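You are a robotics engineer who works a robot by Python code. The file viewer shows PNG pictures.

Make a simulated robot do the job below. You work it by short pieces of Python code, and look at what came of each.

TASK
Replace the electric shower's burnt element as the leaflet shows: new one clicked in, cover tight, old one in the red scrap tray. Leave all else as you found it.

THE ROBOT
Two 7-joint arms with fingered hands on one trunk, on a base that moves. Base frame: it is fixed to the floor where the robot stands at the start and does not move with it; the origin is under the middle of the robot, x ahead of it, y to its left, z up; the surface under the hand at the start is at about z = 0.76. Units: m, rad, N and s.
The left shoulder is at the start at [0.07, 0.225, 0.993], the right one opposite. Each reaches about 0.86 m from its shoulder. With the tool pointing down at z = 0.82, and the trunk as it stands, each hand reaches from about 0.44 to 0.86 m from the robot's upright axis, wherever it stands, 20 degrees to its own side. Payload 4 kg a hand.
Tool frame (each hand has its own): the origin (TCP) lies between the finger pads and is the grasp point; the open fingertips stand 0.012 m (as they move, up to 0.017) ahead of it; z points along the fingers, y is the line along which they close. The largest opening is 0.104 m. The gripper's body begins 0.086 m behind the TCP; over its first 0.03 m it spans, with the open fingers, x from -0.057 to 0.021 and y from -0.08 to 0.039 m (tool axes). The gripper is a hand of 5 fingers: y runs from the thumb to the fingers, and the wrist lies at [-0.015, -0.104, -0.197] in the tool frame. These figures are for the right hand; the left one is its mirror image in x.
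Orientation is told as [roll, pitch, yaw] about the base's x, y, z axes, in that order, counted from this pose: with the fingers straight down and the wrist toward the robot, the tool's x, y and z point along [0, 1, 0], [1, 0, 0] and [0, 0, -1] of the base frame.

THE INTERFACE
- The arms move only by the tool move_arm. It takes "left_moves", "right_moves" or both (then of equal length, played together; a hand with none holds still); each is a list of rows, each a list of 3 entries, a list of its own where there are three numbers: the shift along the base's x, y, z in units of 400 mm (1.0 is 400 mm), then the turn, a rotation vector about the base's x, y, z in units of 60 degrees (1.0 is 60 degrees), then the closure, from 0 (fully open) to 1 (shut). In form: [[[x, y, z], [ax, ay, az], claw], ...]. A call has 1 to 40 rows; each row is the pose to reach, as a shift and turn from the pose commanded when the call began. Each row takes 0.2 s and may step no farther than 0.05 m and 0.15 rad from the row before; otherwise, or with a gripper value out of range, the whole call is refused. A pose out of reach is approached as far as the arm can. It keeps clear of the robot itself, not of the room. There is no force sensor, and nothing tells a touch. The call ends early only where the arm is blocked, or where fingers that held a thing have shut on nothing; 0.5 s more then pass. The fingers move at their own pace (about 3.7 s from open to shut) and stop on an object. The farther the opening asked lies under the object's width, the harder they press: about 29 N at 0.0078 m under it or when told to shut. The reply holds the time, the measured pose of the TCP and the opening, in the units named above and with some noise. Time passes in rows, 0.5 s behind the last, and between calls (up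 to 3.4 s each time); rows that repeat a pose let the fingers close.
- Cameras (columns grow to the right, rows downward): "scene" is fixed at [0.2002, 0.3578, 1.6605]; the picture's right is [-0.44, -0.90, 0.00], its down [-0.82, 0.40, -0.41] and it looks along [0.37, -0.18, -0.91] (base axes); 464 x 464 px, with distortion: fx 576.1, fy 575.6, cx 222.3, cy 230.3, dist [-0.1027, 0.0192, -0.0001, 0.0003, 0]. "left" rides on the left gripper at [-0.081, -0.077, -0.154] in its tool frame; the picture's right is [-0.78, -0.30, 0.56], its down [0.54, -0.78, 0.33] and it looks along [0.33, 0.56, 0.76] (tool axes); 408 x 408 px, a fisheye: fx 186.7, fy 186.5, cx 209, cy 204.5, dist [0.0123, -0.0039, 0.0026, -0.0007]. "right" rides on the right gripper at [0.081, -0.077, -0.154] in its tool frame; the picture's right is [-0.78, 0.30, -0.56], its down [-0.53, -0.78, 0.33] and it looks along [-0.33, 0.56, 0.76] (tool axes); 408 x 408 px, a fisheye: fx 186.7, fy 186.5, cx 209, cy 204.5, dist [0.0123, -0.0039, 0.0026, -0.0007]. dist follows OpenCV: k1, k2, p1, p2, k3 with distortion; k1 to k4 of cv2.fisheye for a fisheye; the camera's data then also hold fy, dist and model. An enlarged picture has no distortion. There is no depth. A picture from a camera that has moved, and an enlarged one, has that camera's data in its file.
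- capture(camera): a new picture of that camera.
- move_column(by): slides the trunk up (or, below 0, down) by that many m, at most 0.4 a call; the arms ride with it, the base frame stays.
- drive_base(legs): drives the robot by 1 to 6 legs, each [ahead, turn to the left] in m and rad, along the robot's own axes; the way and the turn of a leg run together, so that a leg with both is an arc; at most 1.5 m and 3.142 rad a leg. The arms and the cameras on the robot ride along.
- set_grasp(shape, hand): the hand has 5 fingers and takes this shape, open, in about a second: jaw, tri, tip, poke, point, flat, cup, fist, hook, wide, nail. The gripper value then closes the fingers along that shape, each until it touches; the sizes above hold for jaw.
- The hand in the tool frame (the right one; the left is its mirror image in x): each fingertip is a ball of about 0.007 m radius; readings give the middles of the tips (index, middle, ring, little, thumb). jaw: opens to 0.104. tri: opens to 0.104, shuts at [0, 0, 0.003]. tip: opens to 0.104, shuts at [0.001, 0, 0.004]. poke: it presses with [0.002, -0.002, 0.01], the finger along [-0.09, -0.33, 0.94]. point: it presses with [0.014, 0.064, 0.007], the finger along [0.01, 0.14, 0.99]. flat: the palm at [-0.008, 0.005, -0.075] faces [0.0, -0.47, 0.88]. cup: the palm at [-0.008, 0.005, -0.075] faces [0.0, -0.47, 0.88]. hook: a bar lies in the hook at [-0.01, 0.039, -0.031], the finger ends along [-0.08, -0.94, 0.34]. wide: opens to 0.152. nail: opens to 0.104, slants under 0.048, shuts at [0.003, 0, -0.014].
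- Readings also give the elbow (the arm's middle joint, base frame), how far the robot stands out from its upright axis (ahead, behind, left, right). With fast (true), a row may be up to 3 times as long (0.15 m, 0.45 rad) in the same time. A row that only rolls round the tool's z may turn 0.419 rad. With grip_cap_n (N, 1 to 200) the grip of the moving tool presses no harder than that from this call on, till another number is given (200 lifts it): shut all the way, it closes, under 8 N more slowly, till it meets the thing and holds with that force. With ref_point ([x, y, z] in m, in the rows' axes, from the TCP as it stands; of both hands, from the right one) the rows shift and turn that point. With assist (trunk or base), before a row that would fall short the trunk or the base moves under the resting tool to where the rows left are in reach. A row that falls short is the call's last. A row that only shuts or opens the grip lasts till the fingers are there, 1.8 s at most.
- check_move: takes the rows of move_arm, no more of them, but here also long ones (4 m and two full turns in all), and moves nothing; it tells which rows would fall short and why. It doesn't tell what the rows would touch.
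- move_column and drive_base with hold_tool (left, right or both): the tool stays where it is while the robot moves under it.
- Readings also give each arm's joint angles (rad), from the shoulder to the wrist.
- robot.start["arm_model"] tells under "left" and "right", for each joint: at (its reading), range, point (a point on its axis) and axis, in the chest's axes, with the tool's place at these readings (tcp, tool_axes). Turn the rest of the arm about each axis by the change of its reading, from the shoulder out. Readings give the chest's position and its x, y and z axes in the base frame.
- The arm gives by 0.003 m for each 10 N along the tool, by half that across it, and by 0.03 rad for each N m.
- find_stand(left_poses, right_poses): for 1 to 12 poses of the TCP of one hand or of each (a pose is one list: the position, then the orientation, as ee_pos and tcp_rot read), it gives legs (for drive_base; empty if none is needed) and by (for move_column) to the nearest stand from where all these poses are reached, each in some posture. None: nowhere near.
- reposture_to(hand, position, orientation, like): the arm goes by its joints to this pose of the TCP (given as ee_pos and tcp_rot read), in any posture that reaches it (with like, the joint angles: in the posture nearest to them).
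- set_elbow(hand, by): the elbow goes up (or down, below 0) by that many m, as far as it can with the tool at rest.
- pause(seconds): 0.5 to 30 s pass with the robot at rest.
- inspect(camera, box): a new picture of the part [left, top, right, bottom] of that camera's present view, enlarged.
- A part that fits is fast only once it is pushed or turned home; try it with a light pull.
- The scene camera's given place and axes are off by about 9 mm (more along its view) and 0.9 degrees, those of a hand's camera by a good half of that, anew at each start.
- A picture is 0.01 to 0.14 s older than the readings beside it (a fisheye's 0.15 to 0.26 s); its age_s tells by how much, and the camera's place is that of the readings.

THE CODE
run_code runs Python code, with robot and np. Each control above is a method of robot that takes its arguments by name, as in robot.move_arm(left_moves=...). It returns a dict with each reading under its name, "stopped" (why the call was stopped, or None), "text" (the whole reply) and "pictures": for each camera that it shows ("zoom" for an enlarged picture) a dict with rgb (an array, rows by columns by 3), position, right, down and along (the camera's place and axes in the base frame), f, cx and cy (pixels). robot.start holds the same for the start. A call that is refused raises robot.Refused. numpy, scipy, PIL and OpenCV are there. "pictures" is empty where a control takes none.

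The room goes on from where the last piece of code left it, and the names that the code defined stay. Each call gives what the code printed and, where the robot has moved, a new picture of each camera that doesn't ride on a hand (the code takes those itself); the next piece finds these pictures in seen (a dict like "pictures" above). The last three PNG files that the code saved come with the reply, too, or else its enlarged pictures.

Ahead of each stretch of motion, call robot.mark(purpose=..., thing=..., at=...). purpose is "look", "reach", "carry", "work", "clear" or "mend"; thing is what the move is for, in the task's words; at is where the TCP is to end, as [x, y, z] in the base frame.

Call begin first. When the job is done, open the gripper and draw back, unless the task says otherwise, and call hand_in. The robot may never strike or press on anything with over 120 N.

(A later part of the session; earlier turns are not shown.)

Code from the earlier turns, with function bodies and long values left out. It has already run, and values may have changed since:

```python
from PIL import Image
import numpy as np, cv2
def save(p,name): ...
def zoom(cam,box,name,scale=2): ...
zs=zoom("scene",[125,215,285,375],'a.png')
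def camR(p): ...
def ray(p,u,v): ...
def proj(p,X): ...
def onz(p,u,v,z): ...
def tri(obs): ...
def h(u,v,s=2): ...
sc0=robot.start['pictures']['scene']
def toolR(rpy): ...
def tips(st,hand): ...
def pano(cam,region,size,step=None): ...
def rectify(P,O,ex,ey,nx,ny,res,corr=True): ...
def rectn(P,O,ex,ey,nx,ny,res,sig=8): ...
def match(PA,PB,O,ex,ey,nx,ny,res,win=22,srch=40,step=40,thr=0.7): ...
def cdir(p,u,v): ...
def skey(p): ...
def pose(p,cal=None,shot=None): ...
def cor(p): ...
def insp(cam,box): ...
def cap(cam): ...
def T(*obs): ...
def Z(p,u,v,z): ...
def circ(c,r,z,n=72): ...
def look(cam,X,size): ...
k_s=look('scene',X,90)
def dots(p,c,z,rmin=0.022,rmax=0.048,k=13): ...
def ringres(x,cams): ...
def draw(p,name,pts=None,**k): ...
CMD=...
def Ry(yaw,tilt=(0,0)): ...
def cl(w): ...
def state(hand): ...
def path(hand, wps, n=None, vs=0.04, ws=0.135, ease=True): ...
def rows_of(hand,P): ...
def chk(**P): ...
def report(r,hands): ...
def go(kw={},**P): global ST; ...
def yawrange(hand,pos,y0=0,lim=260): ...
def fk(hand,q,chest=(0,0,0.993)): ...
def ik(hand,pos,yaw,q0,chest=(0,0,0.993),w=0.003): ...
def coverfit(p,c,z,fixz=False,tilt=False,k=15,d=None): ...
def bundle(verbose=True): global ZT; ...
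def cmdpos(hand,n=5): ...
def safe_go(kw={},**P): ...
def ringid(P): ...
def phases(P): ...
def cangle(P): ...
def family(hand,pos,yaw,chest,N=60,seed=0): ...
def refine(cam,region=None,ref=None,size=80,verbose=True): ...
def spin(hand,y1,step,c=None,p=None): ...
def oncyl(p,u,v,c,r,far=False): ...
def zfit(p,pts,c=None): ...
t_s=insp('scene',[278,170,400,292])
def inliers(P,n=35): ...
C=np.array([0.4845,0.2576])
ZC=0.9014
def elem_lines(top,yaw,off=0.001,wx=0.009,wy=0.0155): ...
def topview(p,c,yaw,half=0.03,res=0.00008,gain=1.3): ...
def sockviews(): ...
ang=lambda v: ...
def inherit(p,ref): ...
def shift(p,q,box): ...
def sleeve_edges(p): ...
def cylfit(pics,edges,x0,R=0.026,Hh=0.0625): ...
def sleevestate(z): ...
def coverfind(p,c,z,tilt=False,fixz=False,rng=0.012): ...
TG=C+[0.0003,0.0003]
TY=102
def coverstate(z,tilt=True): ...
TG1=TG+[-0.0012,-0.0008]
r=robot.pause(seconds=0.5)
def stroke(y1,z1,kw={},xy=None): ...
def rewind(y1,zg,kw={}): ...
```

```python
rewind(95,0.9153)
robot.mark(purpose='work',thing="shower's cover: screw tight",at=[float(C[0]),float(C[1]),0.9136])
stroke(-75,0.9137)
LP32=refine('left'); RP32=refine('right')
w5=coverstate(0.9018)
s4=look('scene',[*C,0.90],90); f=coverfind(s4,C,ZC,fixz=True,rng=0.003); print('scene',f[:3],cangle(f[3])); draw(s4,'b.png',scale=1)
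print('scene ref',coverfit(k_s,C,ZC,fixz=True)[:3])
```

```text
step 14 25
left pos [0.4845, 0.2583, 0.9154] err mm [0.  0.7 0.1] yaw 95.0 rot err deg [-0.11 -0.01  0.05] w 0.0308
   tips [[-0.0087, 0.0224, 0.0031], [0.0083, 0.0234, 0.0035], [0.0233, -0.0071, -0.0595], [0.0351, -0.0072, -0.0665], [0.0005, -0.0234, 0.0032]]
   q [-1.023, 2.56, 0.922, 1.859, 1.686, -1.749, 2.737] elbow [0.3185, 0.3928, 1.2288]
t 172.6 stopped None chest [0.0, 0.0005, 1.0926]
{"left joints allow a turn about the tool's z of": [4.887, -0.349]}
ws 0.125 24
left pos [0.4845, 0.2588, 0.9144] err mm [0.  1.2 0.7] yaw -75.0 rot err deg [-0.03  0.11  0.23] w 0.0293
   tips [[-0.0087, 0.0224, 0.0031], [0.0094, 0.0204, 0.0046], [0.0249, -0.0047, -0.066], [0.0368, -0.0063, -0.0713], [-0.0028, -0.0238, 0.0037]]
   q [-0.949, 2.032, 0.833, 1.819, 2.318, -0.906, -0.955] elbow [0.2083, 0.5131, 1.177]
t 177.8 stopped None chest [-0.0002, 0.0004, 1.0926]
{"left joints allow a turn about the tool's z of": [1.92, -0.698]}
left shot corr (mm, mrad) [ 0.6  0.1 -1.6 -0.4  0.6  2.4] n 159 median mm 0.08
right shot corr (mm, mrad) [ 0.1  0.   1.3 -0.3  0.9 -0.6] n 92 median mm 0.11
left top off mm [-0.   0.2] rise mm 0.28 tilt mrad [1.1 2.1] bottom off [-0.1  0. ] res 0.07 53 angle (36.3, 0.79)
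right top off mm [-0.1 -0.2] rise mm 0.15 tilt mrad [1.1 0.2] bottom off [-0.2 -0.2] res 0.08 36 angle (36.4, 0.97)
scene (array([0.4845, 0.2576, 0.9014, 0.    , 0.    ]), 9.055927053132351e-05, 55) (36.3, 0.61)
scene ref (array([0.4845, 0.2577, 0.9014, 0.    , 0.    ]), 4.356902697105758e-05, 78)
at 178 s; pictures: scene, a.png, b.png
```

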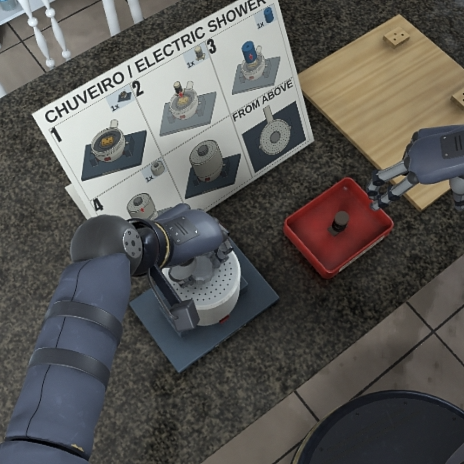

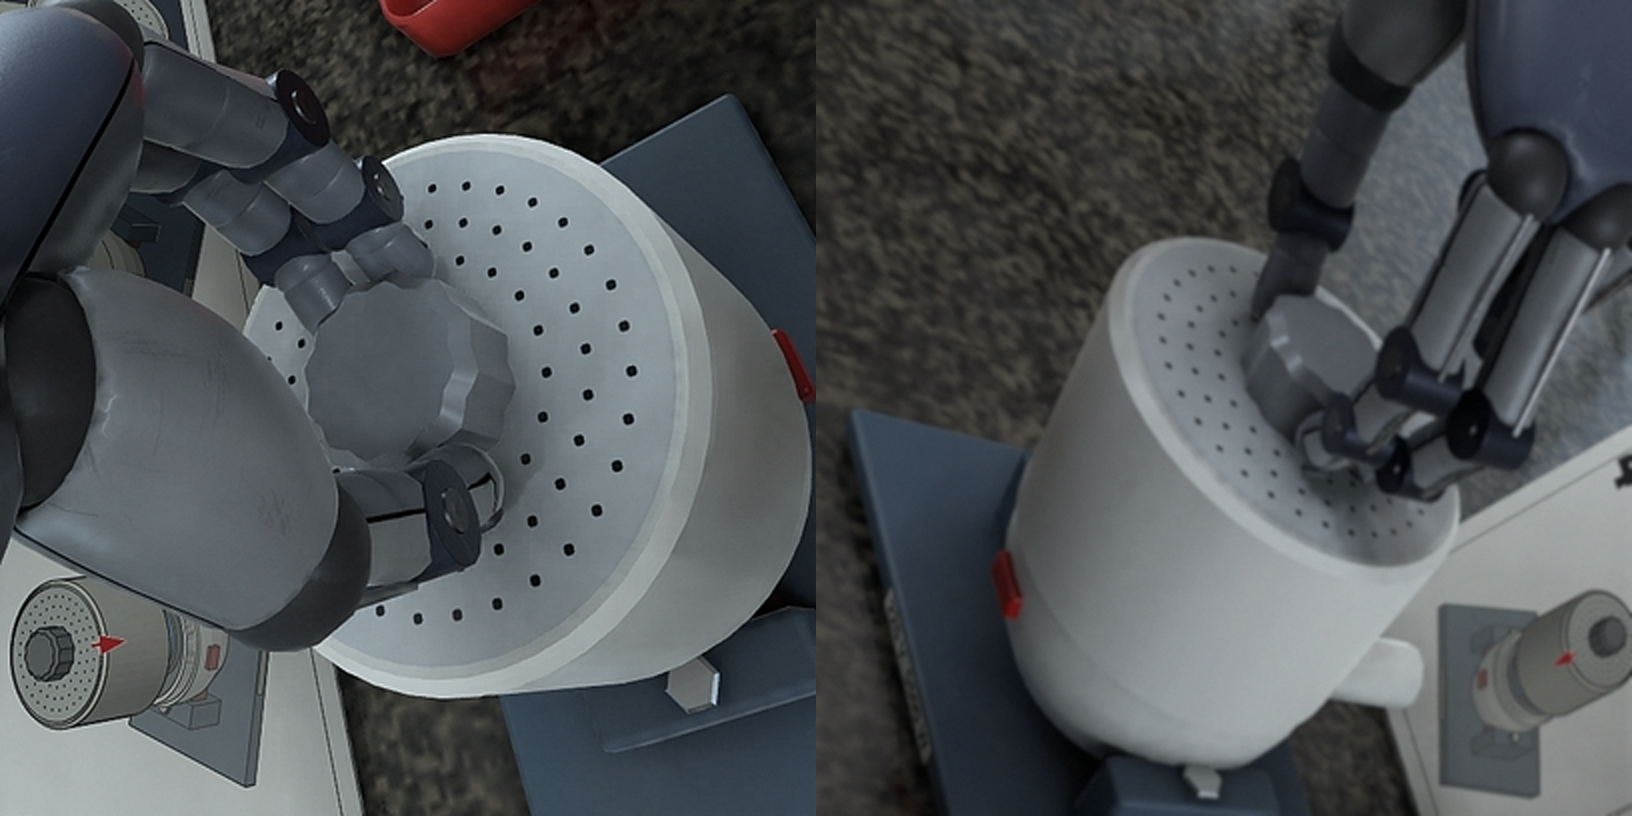

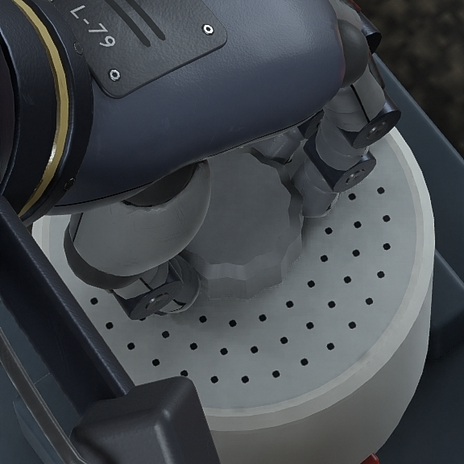

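```python
def sangle():
    s4=look('scene',[*C,0.90],90); f=coverfind(s4,C,ZC,fixz=True,rng=0.003); print('scene',f[:3],cangle(f[3])); 
    a=look('left',[*C,0.91],130); Image.fromarray(np.hstack([draw(a,None,gain=1.2),draw(s4,None)[:816]])).save('a.png'); return cangle(f[3])[0]
robot.mark(purpose='work',thing="shower's cover: screw tight",at=[float(C[0]),float(C[1]),0.9135])
safe_go(dict(grip_cap_n=27),left=path('left',[[*C,0.9135,-97,1]],ws=0.07,ease=False))
a1=sangle()
```

```text
left pos [0.4848, 0.2586, 0.9141] err mm [0.3 1.  0.6] yaw -97.0 rot err deg [0.01 0.11 0.63] w 0.0268
   tips [[-0.0077, 0.0221, 0.0037], [0.0094, 0.0204, 0.0046], [0.0249, -0.0047, -0.066], [0.0368, -0.0063, -0.0713], [-0.005, -0.0239, 0.0033]]
   q [-1.021, 2.147, 0.859, 1.656, 2.505, -1.126, -1.393] elbow [0.2433, 0.4939, 1.1826]
t 179.4 stopped None chest [-0.0003, 0.0002, 1.0935]
{"left joints allow a turn about the tool's z of": [1.571, -1.047]}
scene (array([0.4844, 0.2577, 0.9014, 0.    , 0.    ]), 7.901352678606893e-05, 48) (18.4, 0.79)
at 179 s; pictures: scene, a.png
```

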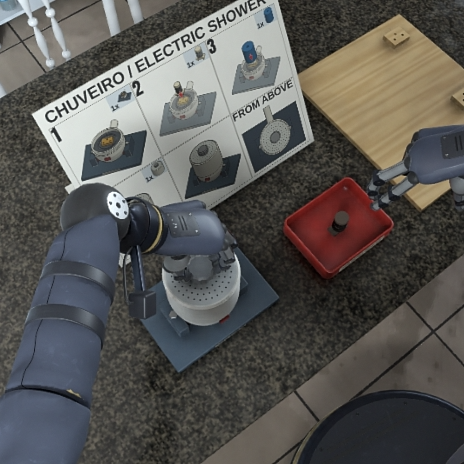

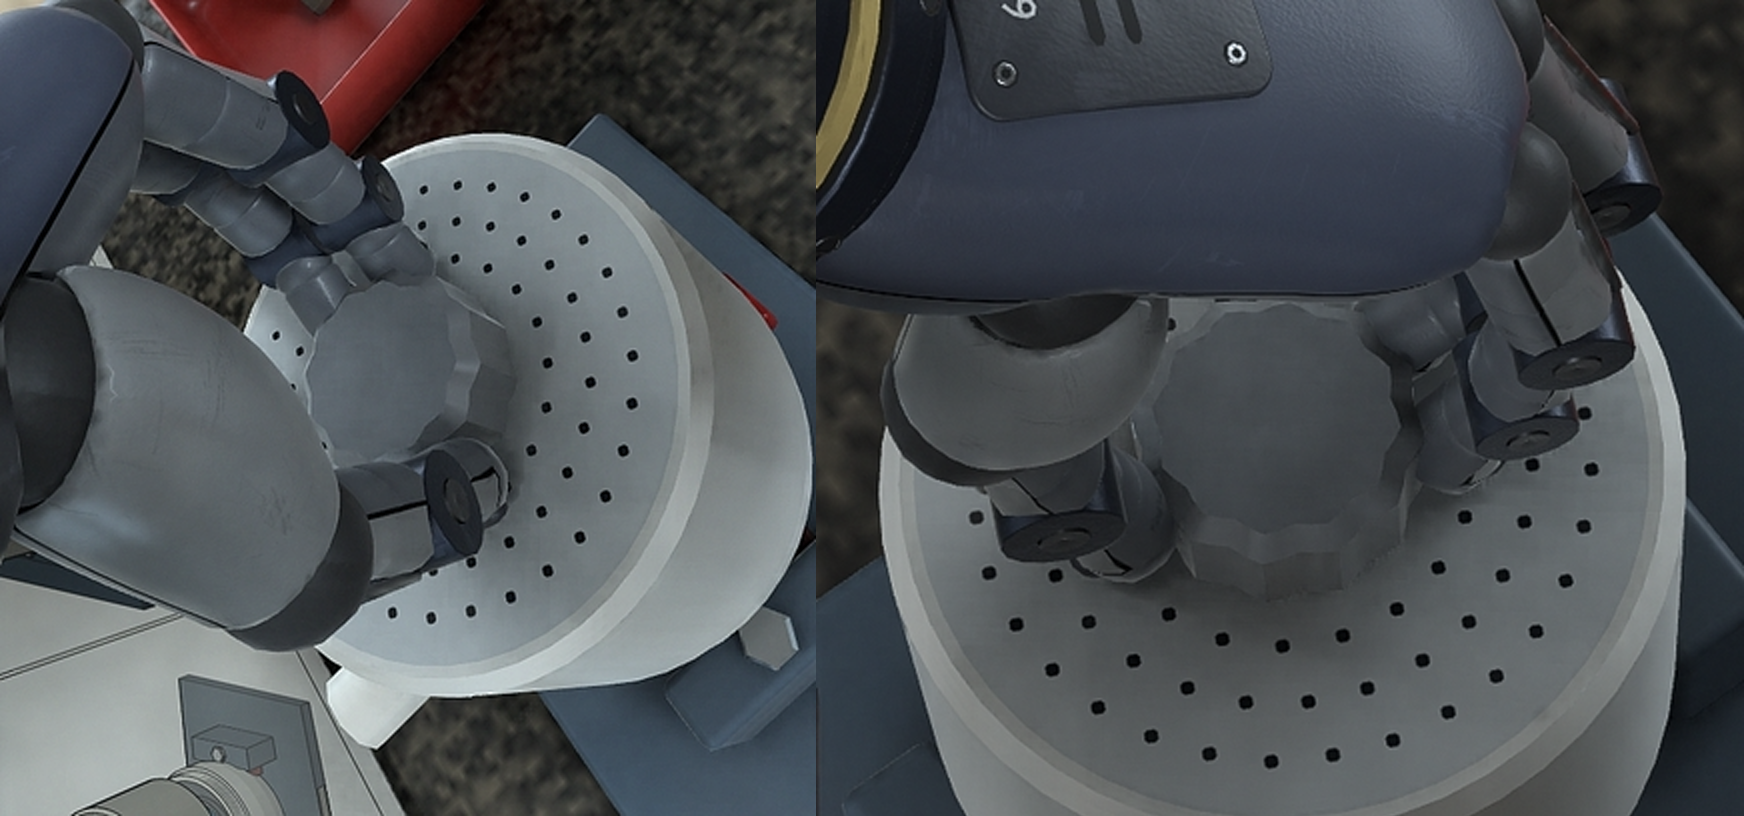

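```python
safe_go(left=path('left',[[*C,0.9135,-109,1]],ws=0.06,ease=False))
a2=sangle()
```

```text
left pos [0.4879, 0.2568, 0.9143] err mm [ 3.4 -0.8  0.8] yaw -109.0 rot err deg [-0.05  0.02  1.4 ] w 0.0269
   tips [[-0.0081, 0.0236, 0.0035], [0.0084, 0.019, 0.0025], [0.0249, -0.0047, -0.066], [0.0368, -0.0063, -0.0713], [-0.0034, -0.0246, 0.0026]]
   q [-1.073, 2.204, 0.902, 1.576, 2.534, -1.253, -1.566] elbow [0.2579, 0.4837, 1.1825]
t 180.7 stopped None chest [0.0004, 0.0003, 1.0936]
{"left joints allow a turn about the tool's z of": [1.396, -1.222]}
scene (array([0.4844, 0.2577, 0.9014, 0.    , 0.    ]), 7.569232586453895e-05, 49) (18.4, 0.77)
at 181 s; pictures: scene, a.png
```

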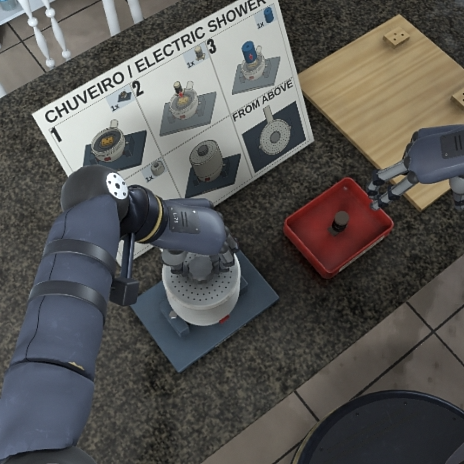

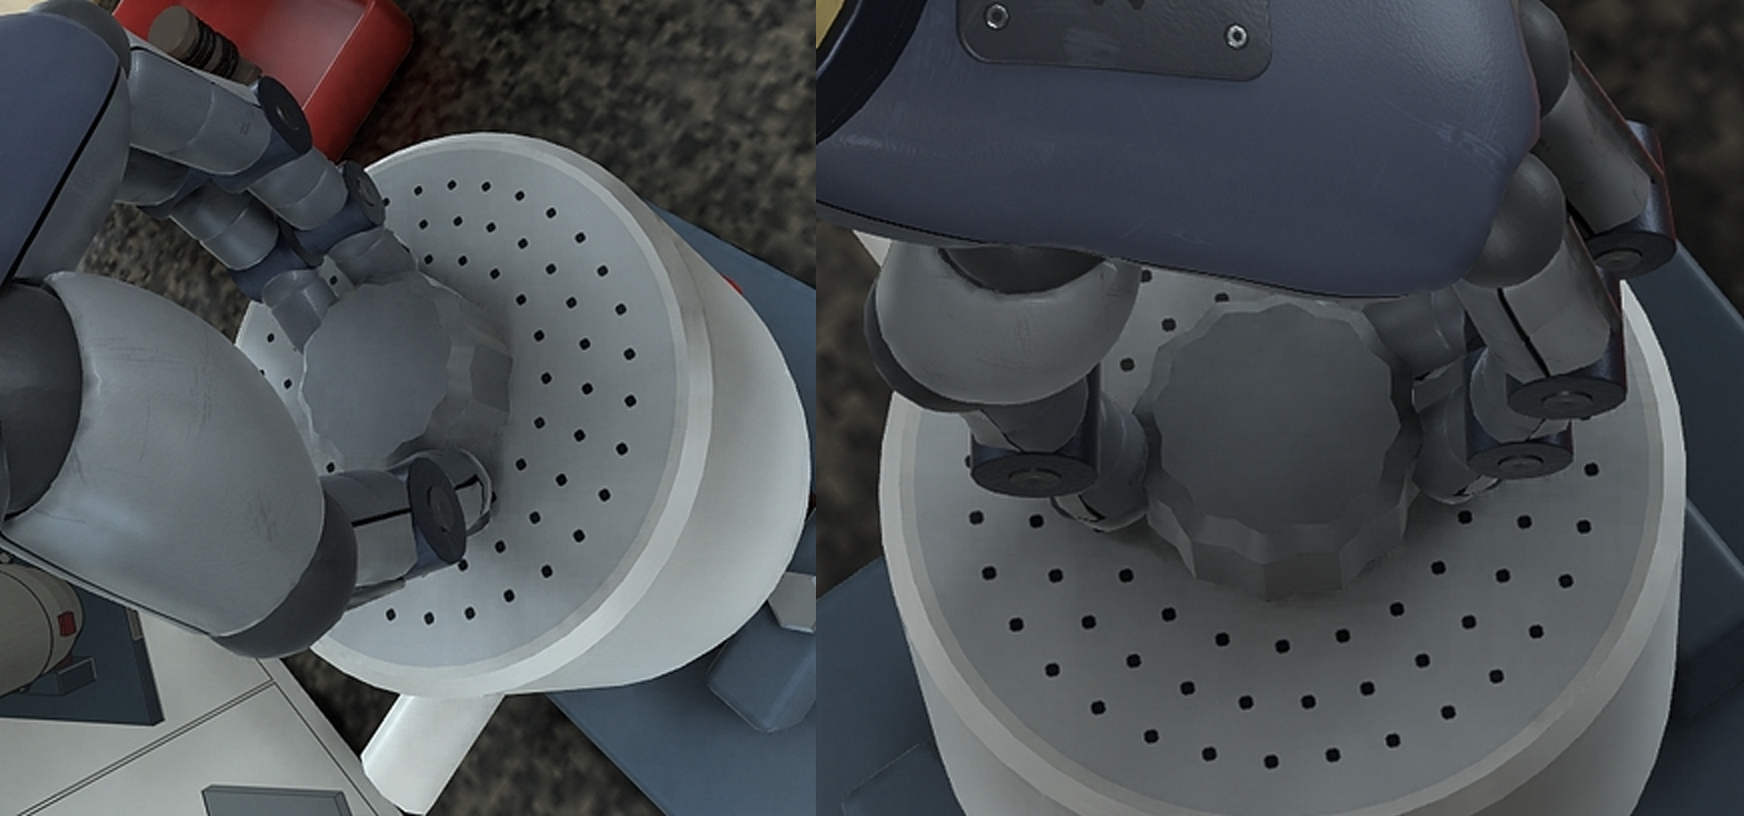

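```python
LE=np.array([0.41,0.47,0.98])
robot.mark(purpose='clear',thing="shower's cover",at=list(map(float,LE)))
safe_go(left=np.array([np.r_[C,0.9137,-109,cl(0.06),0,0]]))
P=path('left',[[*C,0.948,-109,cl(0.07)],[0.46,0.33,0.98,-92,cl(0.09)],[*LE,-60,0]],vs=0.028,ws=0.11)
safe_go(left=P)
s5=look('scene',[*C,0.90],90); f=coverfind(s5,C,ZC,fixz=True,rng=0.003); print('scene',f[:3],cangle(f[3]))
LP33=refine('left'); RP33=refine('right')
a=look('left',[*C,0.87],70); b=look('right',[*C,0.87],80)
for p in (a,b): f=coverfind(p,C,ZC,tilt=True,rng=0.004); print(p['cam'],f[0],round((f[0][2]-ZC)*1000,2),cangle(f[3]))
Image.fromarray(np.hstack([draw(a,None,gain=1.2),draw(b,None,gain=1.2)])).save('a.png')
fin=cap('scene'); Image.fromarray(np.hstack([draw(sc0,None),draw(fin,None)])).save('b.png')
t2=insp('scene',[278,170,400,292]); z2_=insp('scene',[125,215,285,375])
Image.fromarray(np.vstack([np.hstack([t_s['rgb'],t2['rgb']]),np.hstack([zs['rgb'],z2_['rgb']])]).astype(np.uint8)).save('c.png')
```

```text
left pos [0.4846, 0.2579, 0.9143] err mm [0.1 0.3 0.6] yaw -109.0 rot err deg [0.11 0.14 0.08] w 0.0623
   tips [[-0.0087, 0.0392, 0.0046], [0.009, 0.0394, 0.0032], [0.0252, -0.0062, -0.0588], [0.0367, -0.0083, -0.0642], [-0.0005, -0.039, 0.0034]]
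   q [-1.077, 2.206, 0.904, 1.578, 2.532, -1.267, -1.585] elbow [0.2594, 0.482, 1.1827]
t 182.2 stopped None chest [0.0004, 0.0007, 1.0948]
{"left joints allow a turn about the tool's z of": [1.396, -1.222]}
left pos [0.4104, 0.4702, 0.9784] err mm [ 0.4  0.2 -1.6] yaw -60.0 rot err deg [ 0.14 -0.12  0.07] w 0.1001
   tips [[-0.0093, 0.0579, 0.0032], [0.0088, 0.0587, 0.0038], [0.0247, -0.0065, -0.0553], [0.0356, -0.008, -0.0622], [-0.0003, -0.0599, 0.001]]
   q [-0.517, 1.492, 0.843, 1.653, 2.065, -1.529, -0.942] elbow [0.0761, 0.5569, 1.0771]
t 185.2 stopped None chest [0.0004, 0.001, 1.0948]
{"left joints allow a turn about the tool's z of": [2.094, -4.014]}
scene (array([0.4845, 0.2577, 0.9014, 0.    , 0.    ]), 4.310831403297327e-05, 79) (18.5, 0.99)
left shot corr (mm, mrad) [ 0.7 -1.3 -0.4 -7.4  2.  -7.6] n 102 median mm 0.14
right shot corr (mm, mrad) [-0.  -0.2  1.5  0.2  0.8 -0.6] n 99 median mm 0.13
left [ 0.4843  0.2579  0.9016 -0.0007  0.0006] 0.24 (18.5, 0.97)
right [ 0.4844  0.2571  0.9016  0.0011 -0.0006] 0.15 (18.5, 1.0)
at 185 s; pictures: scene, a.png, b.png, c.png
```

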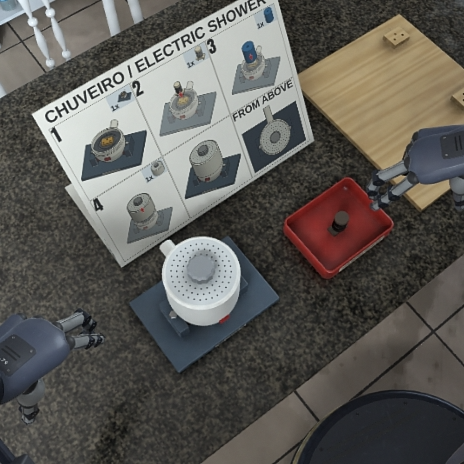

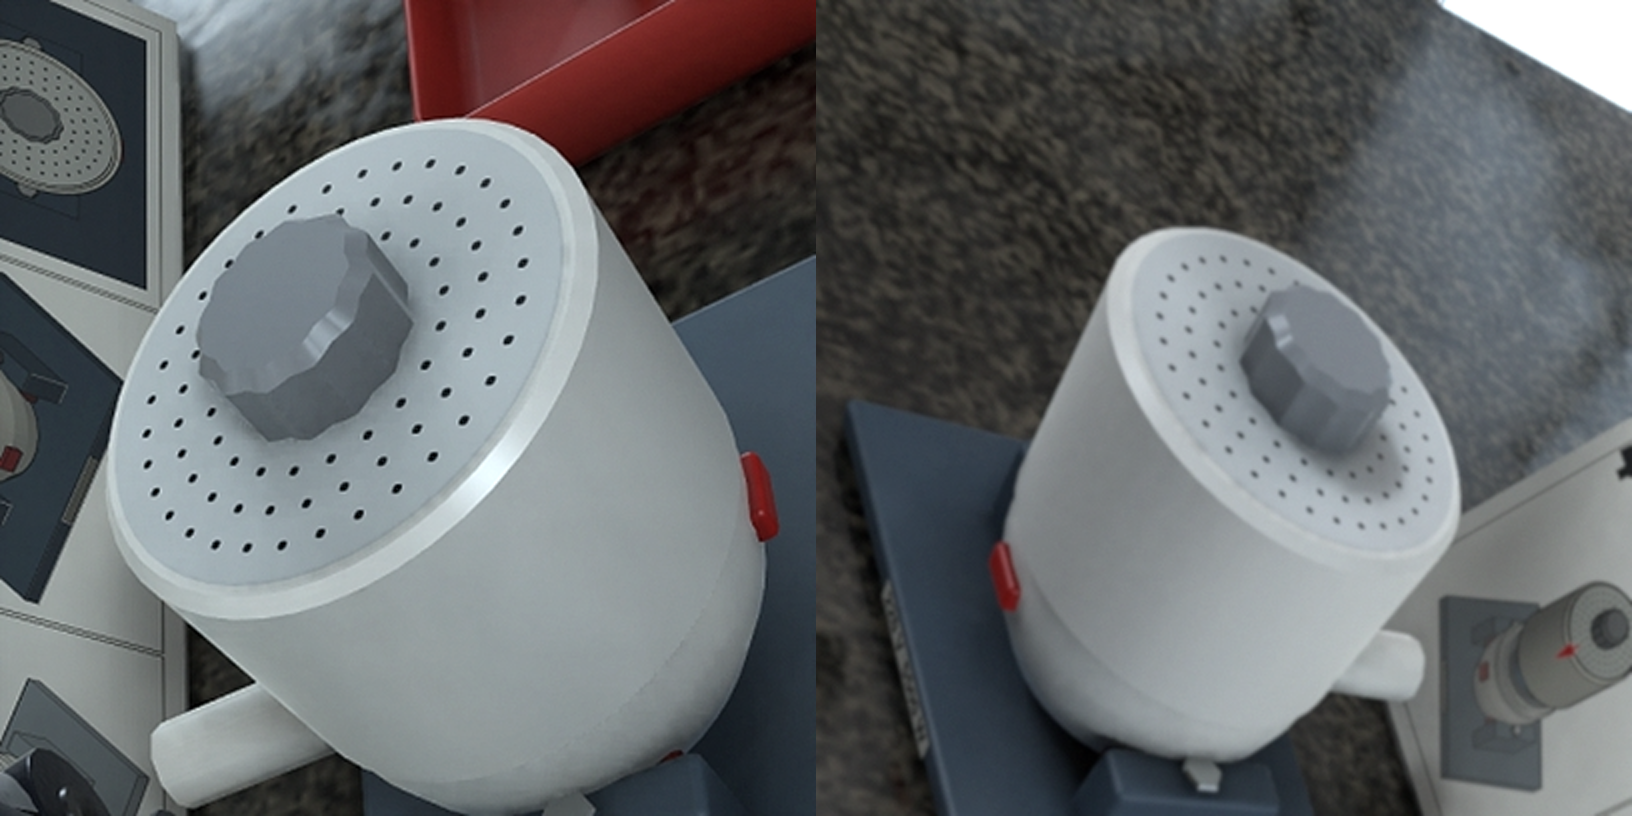

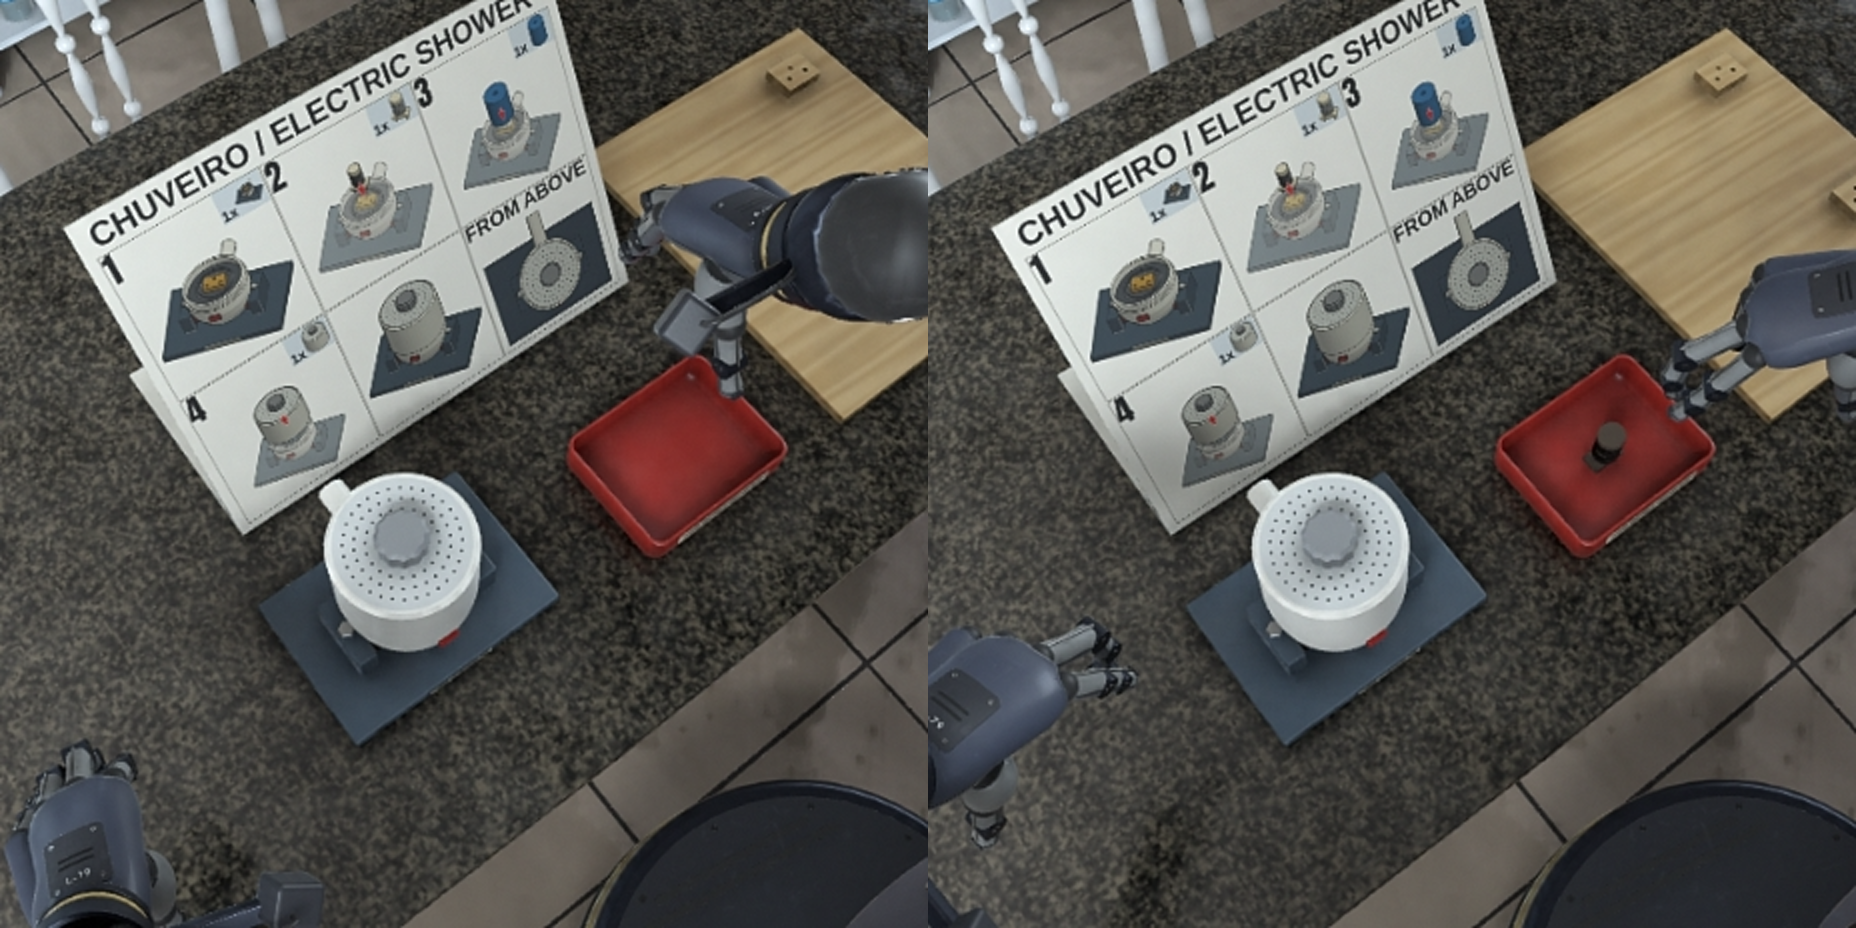

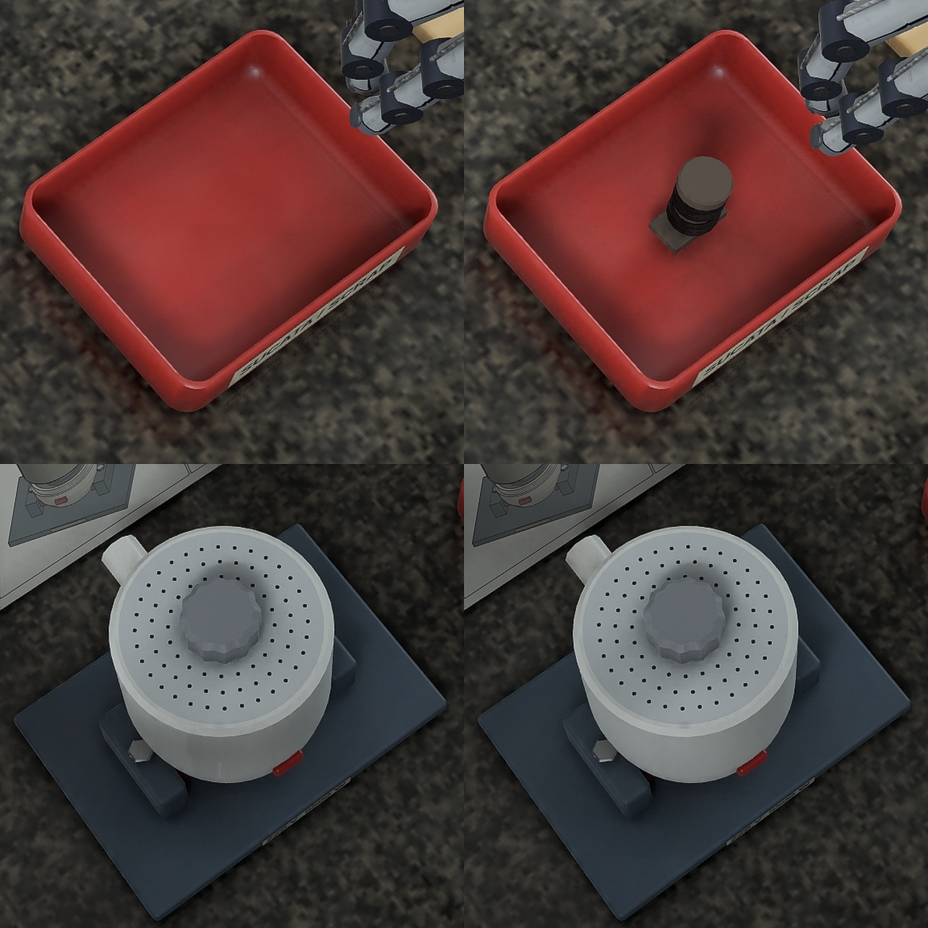

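Request:
hand_in()

```text
Handed in.
```

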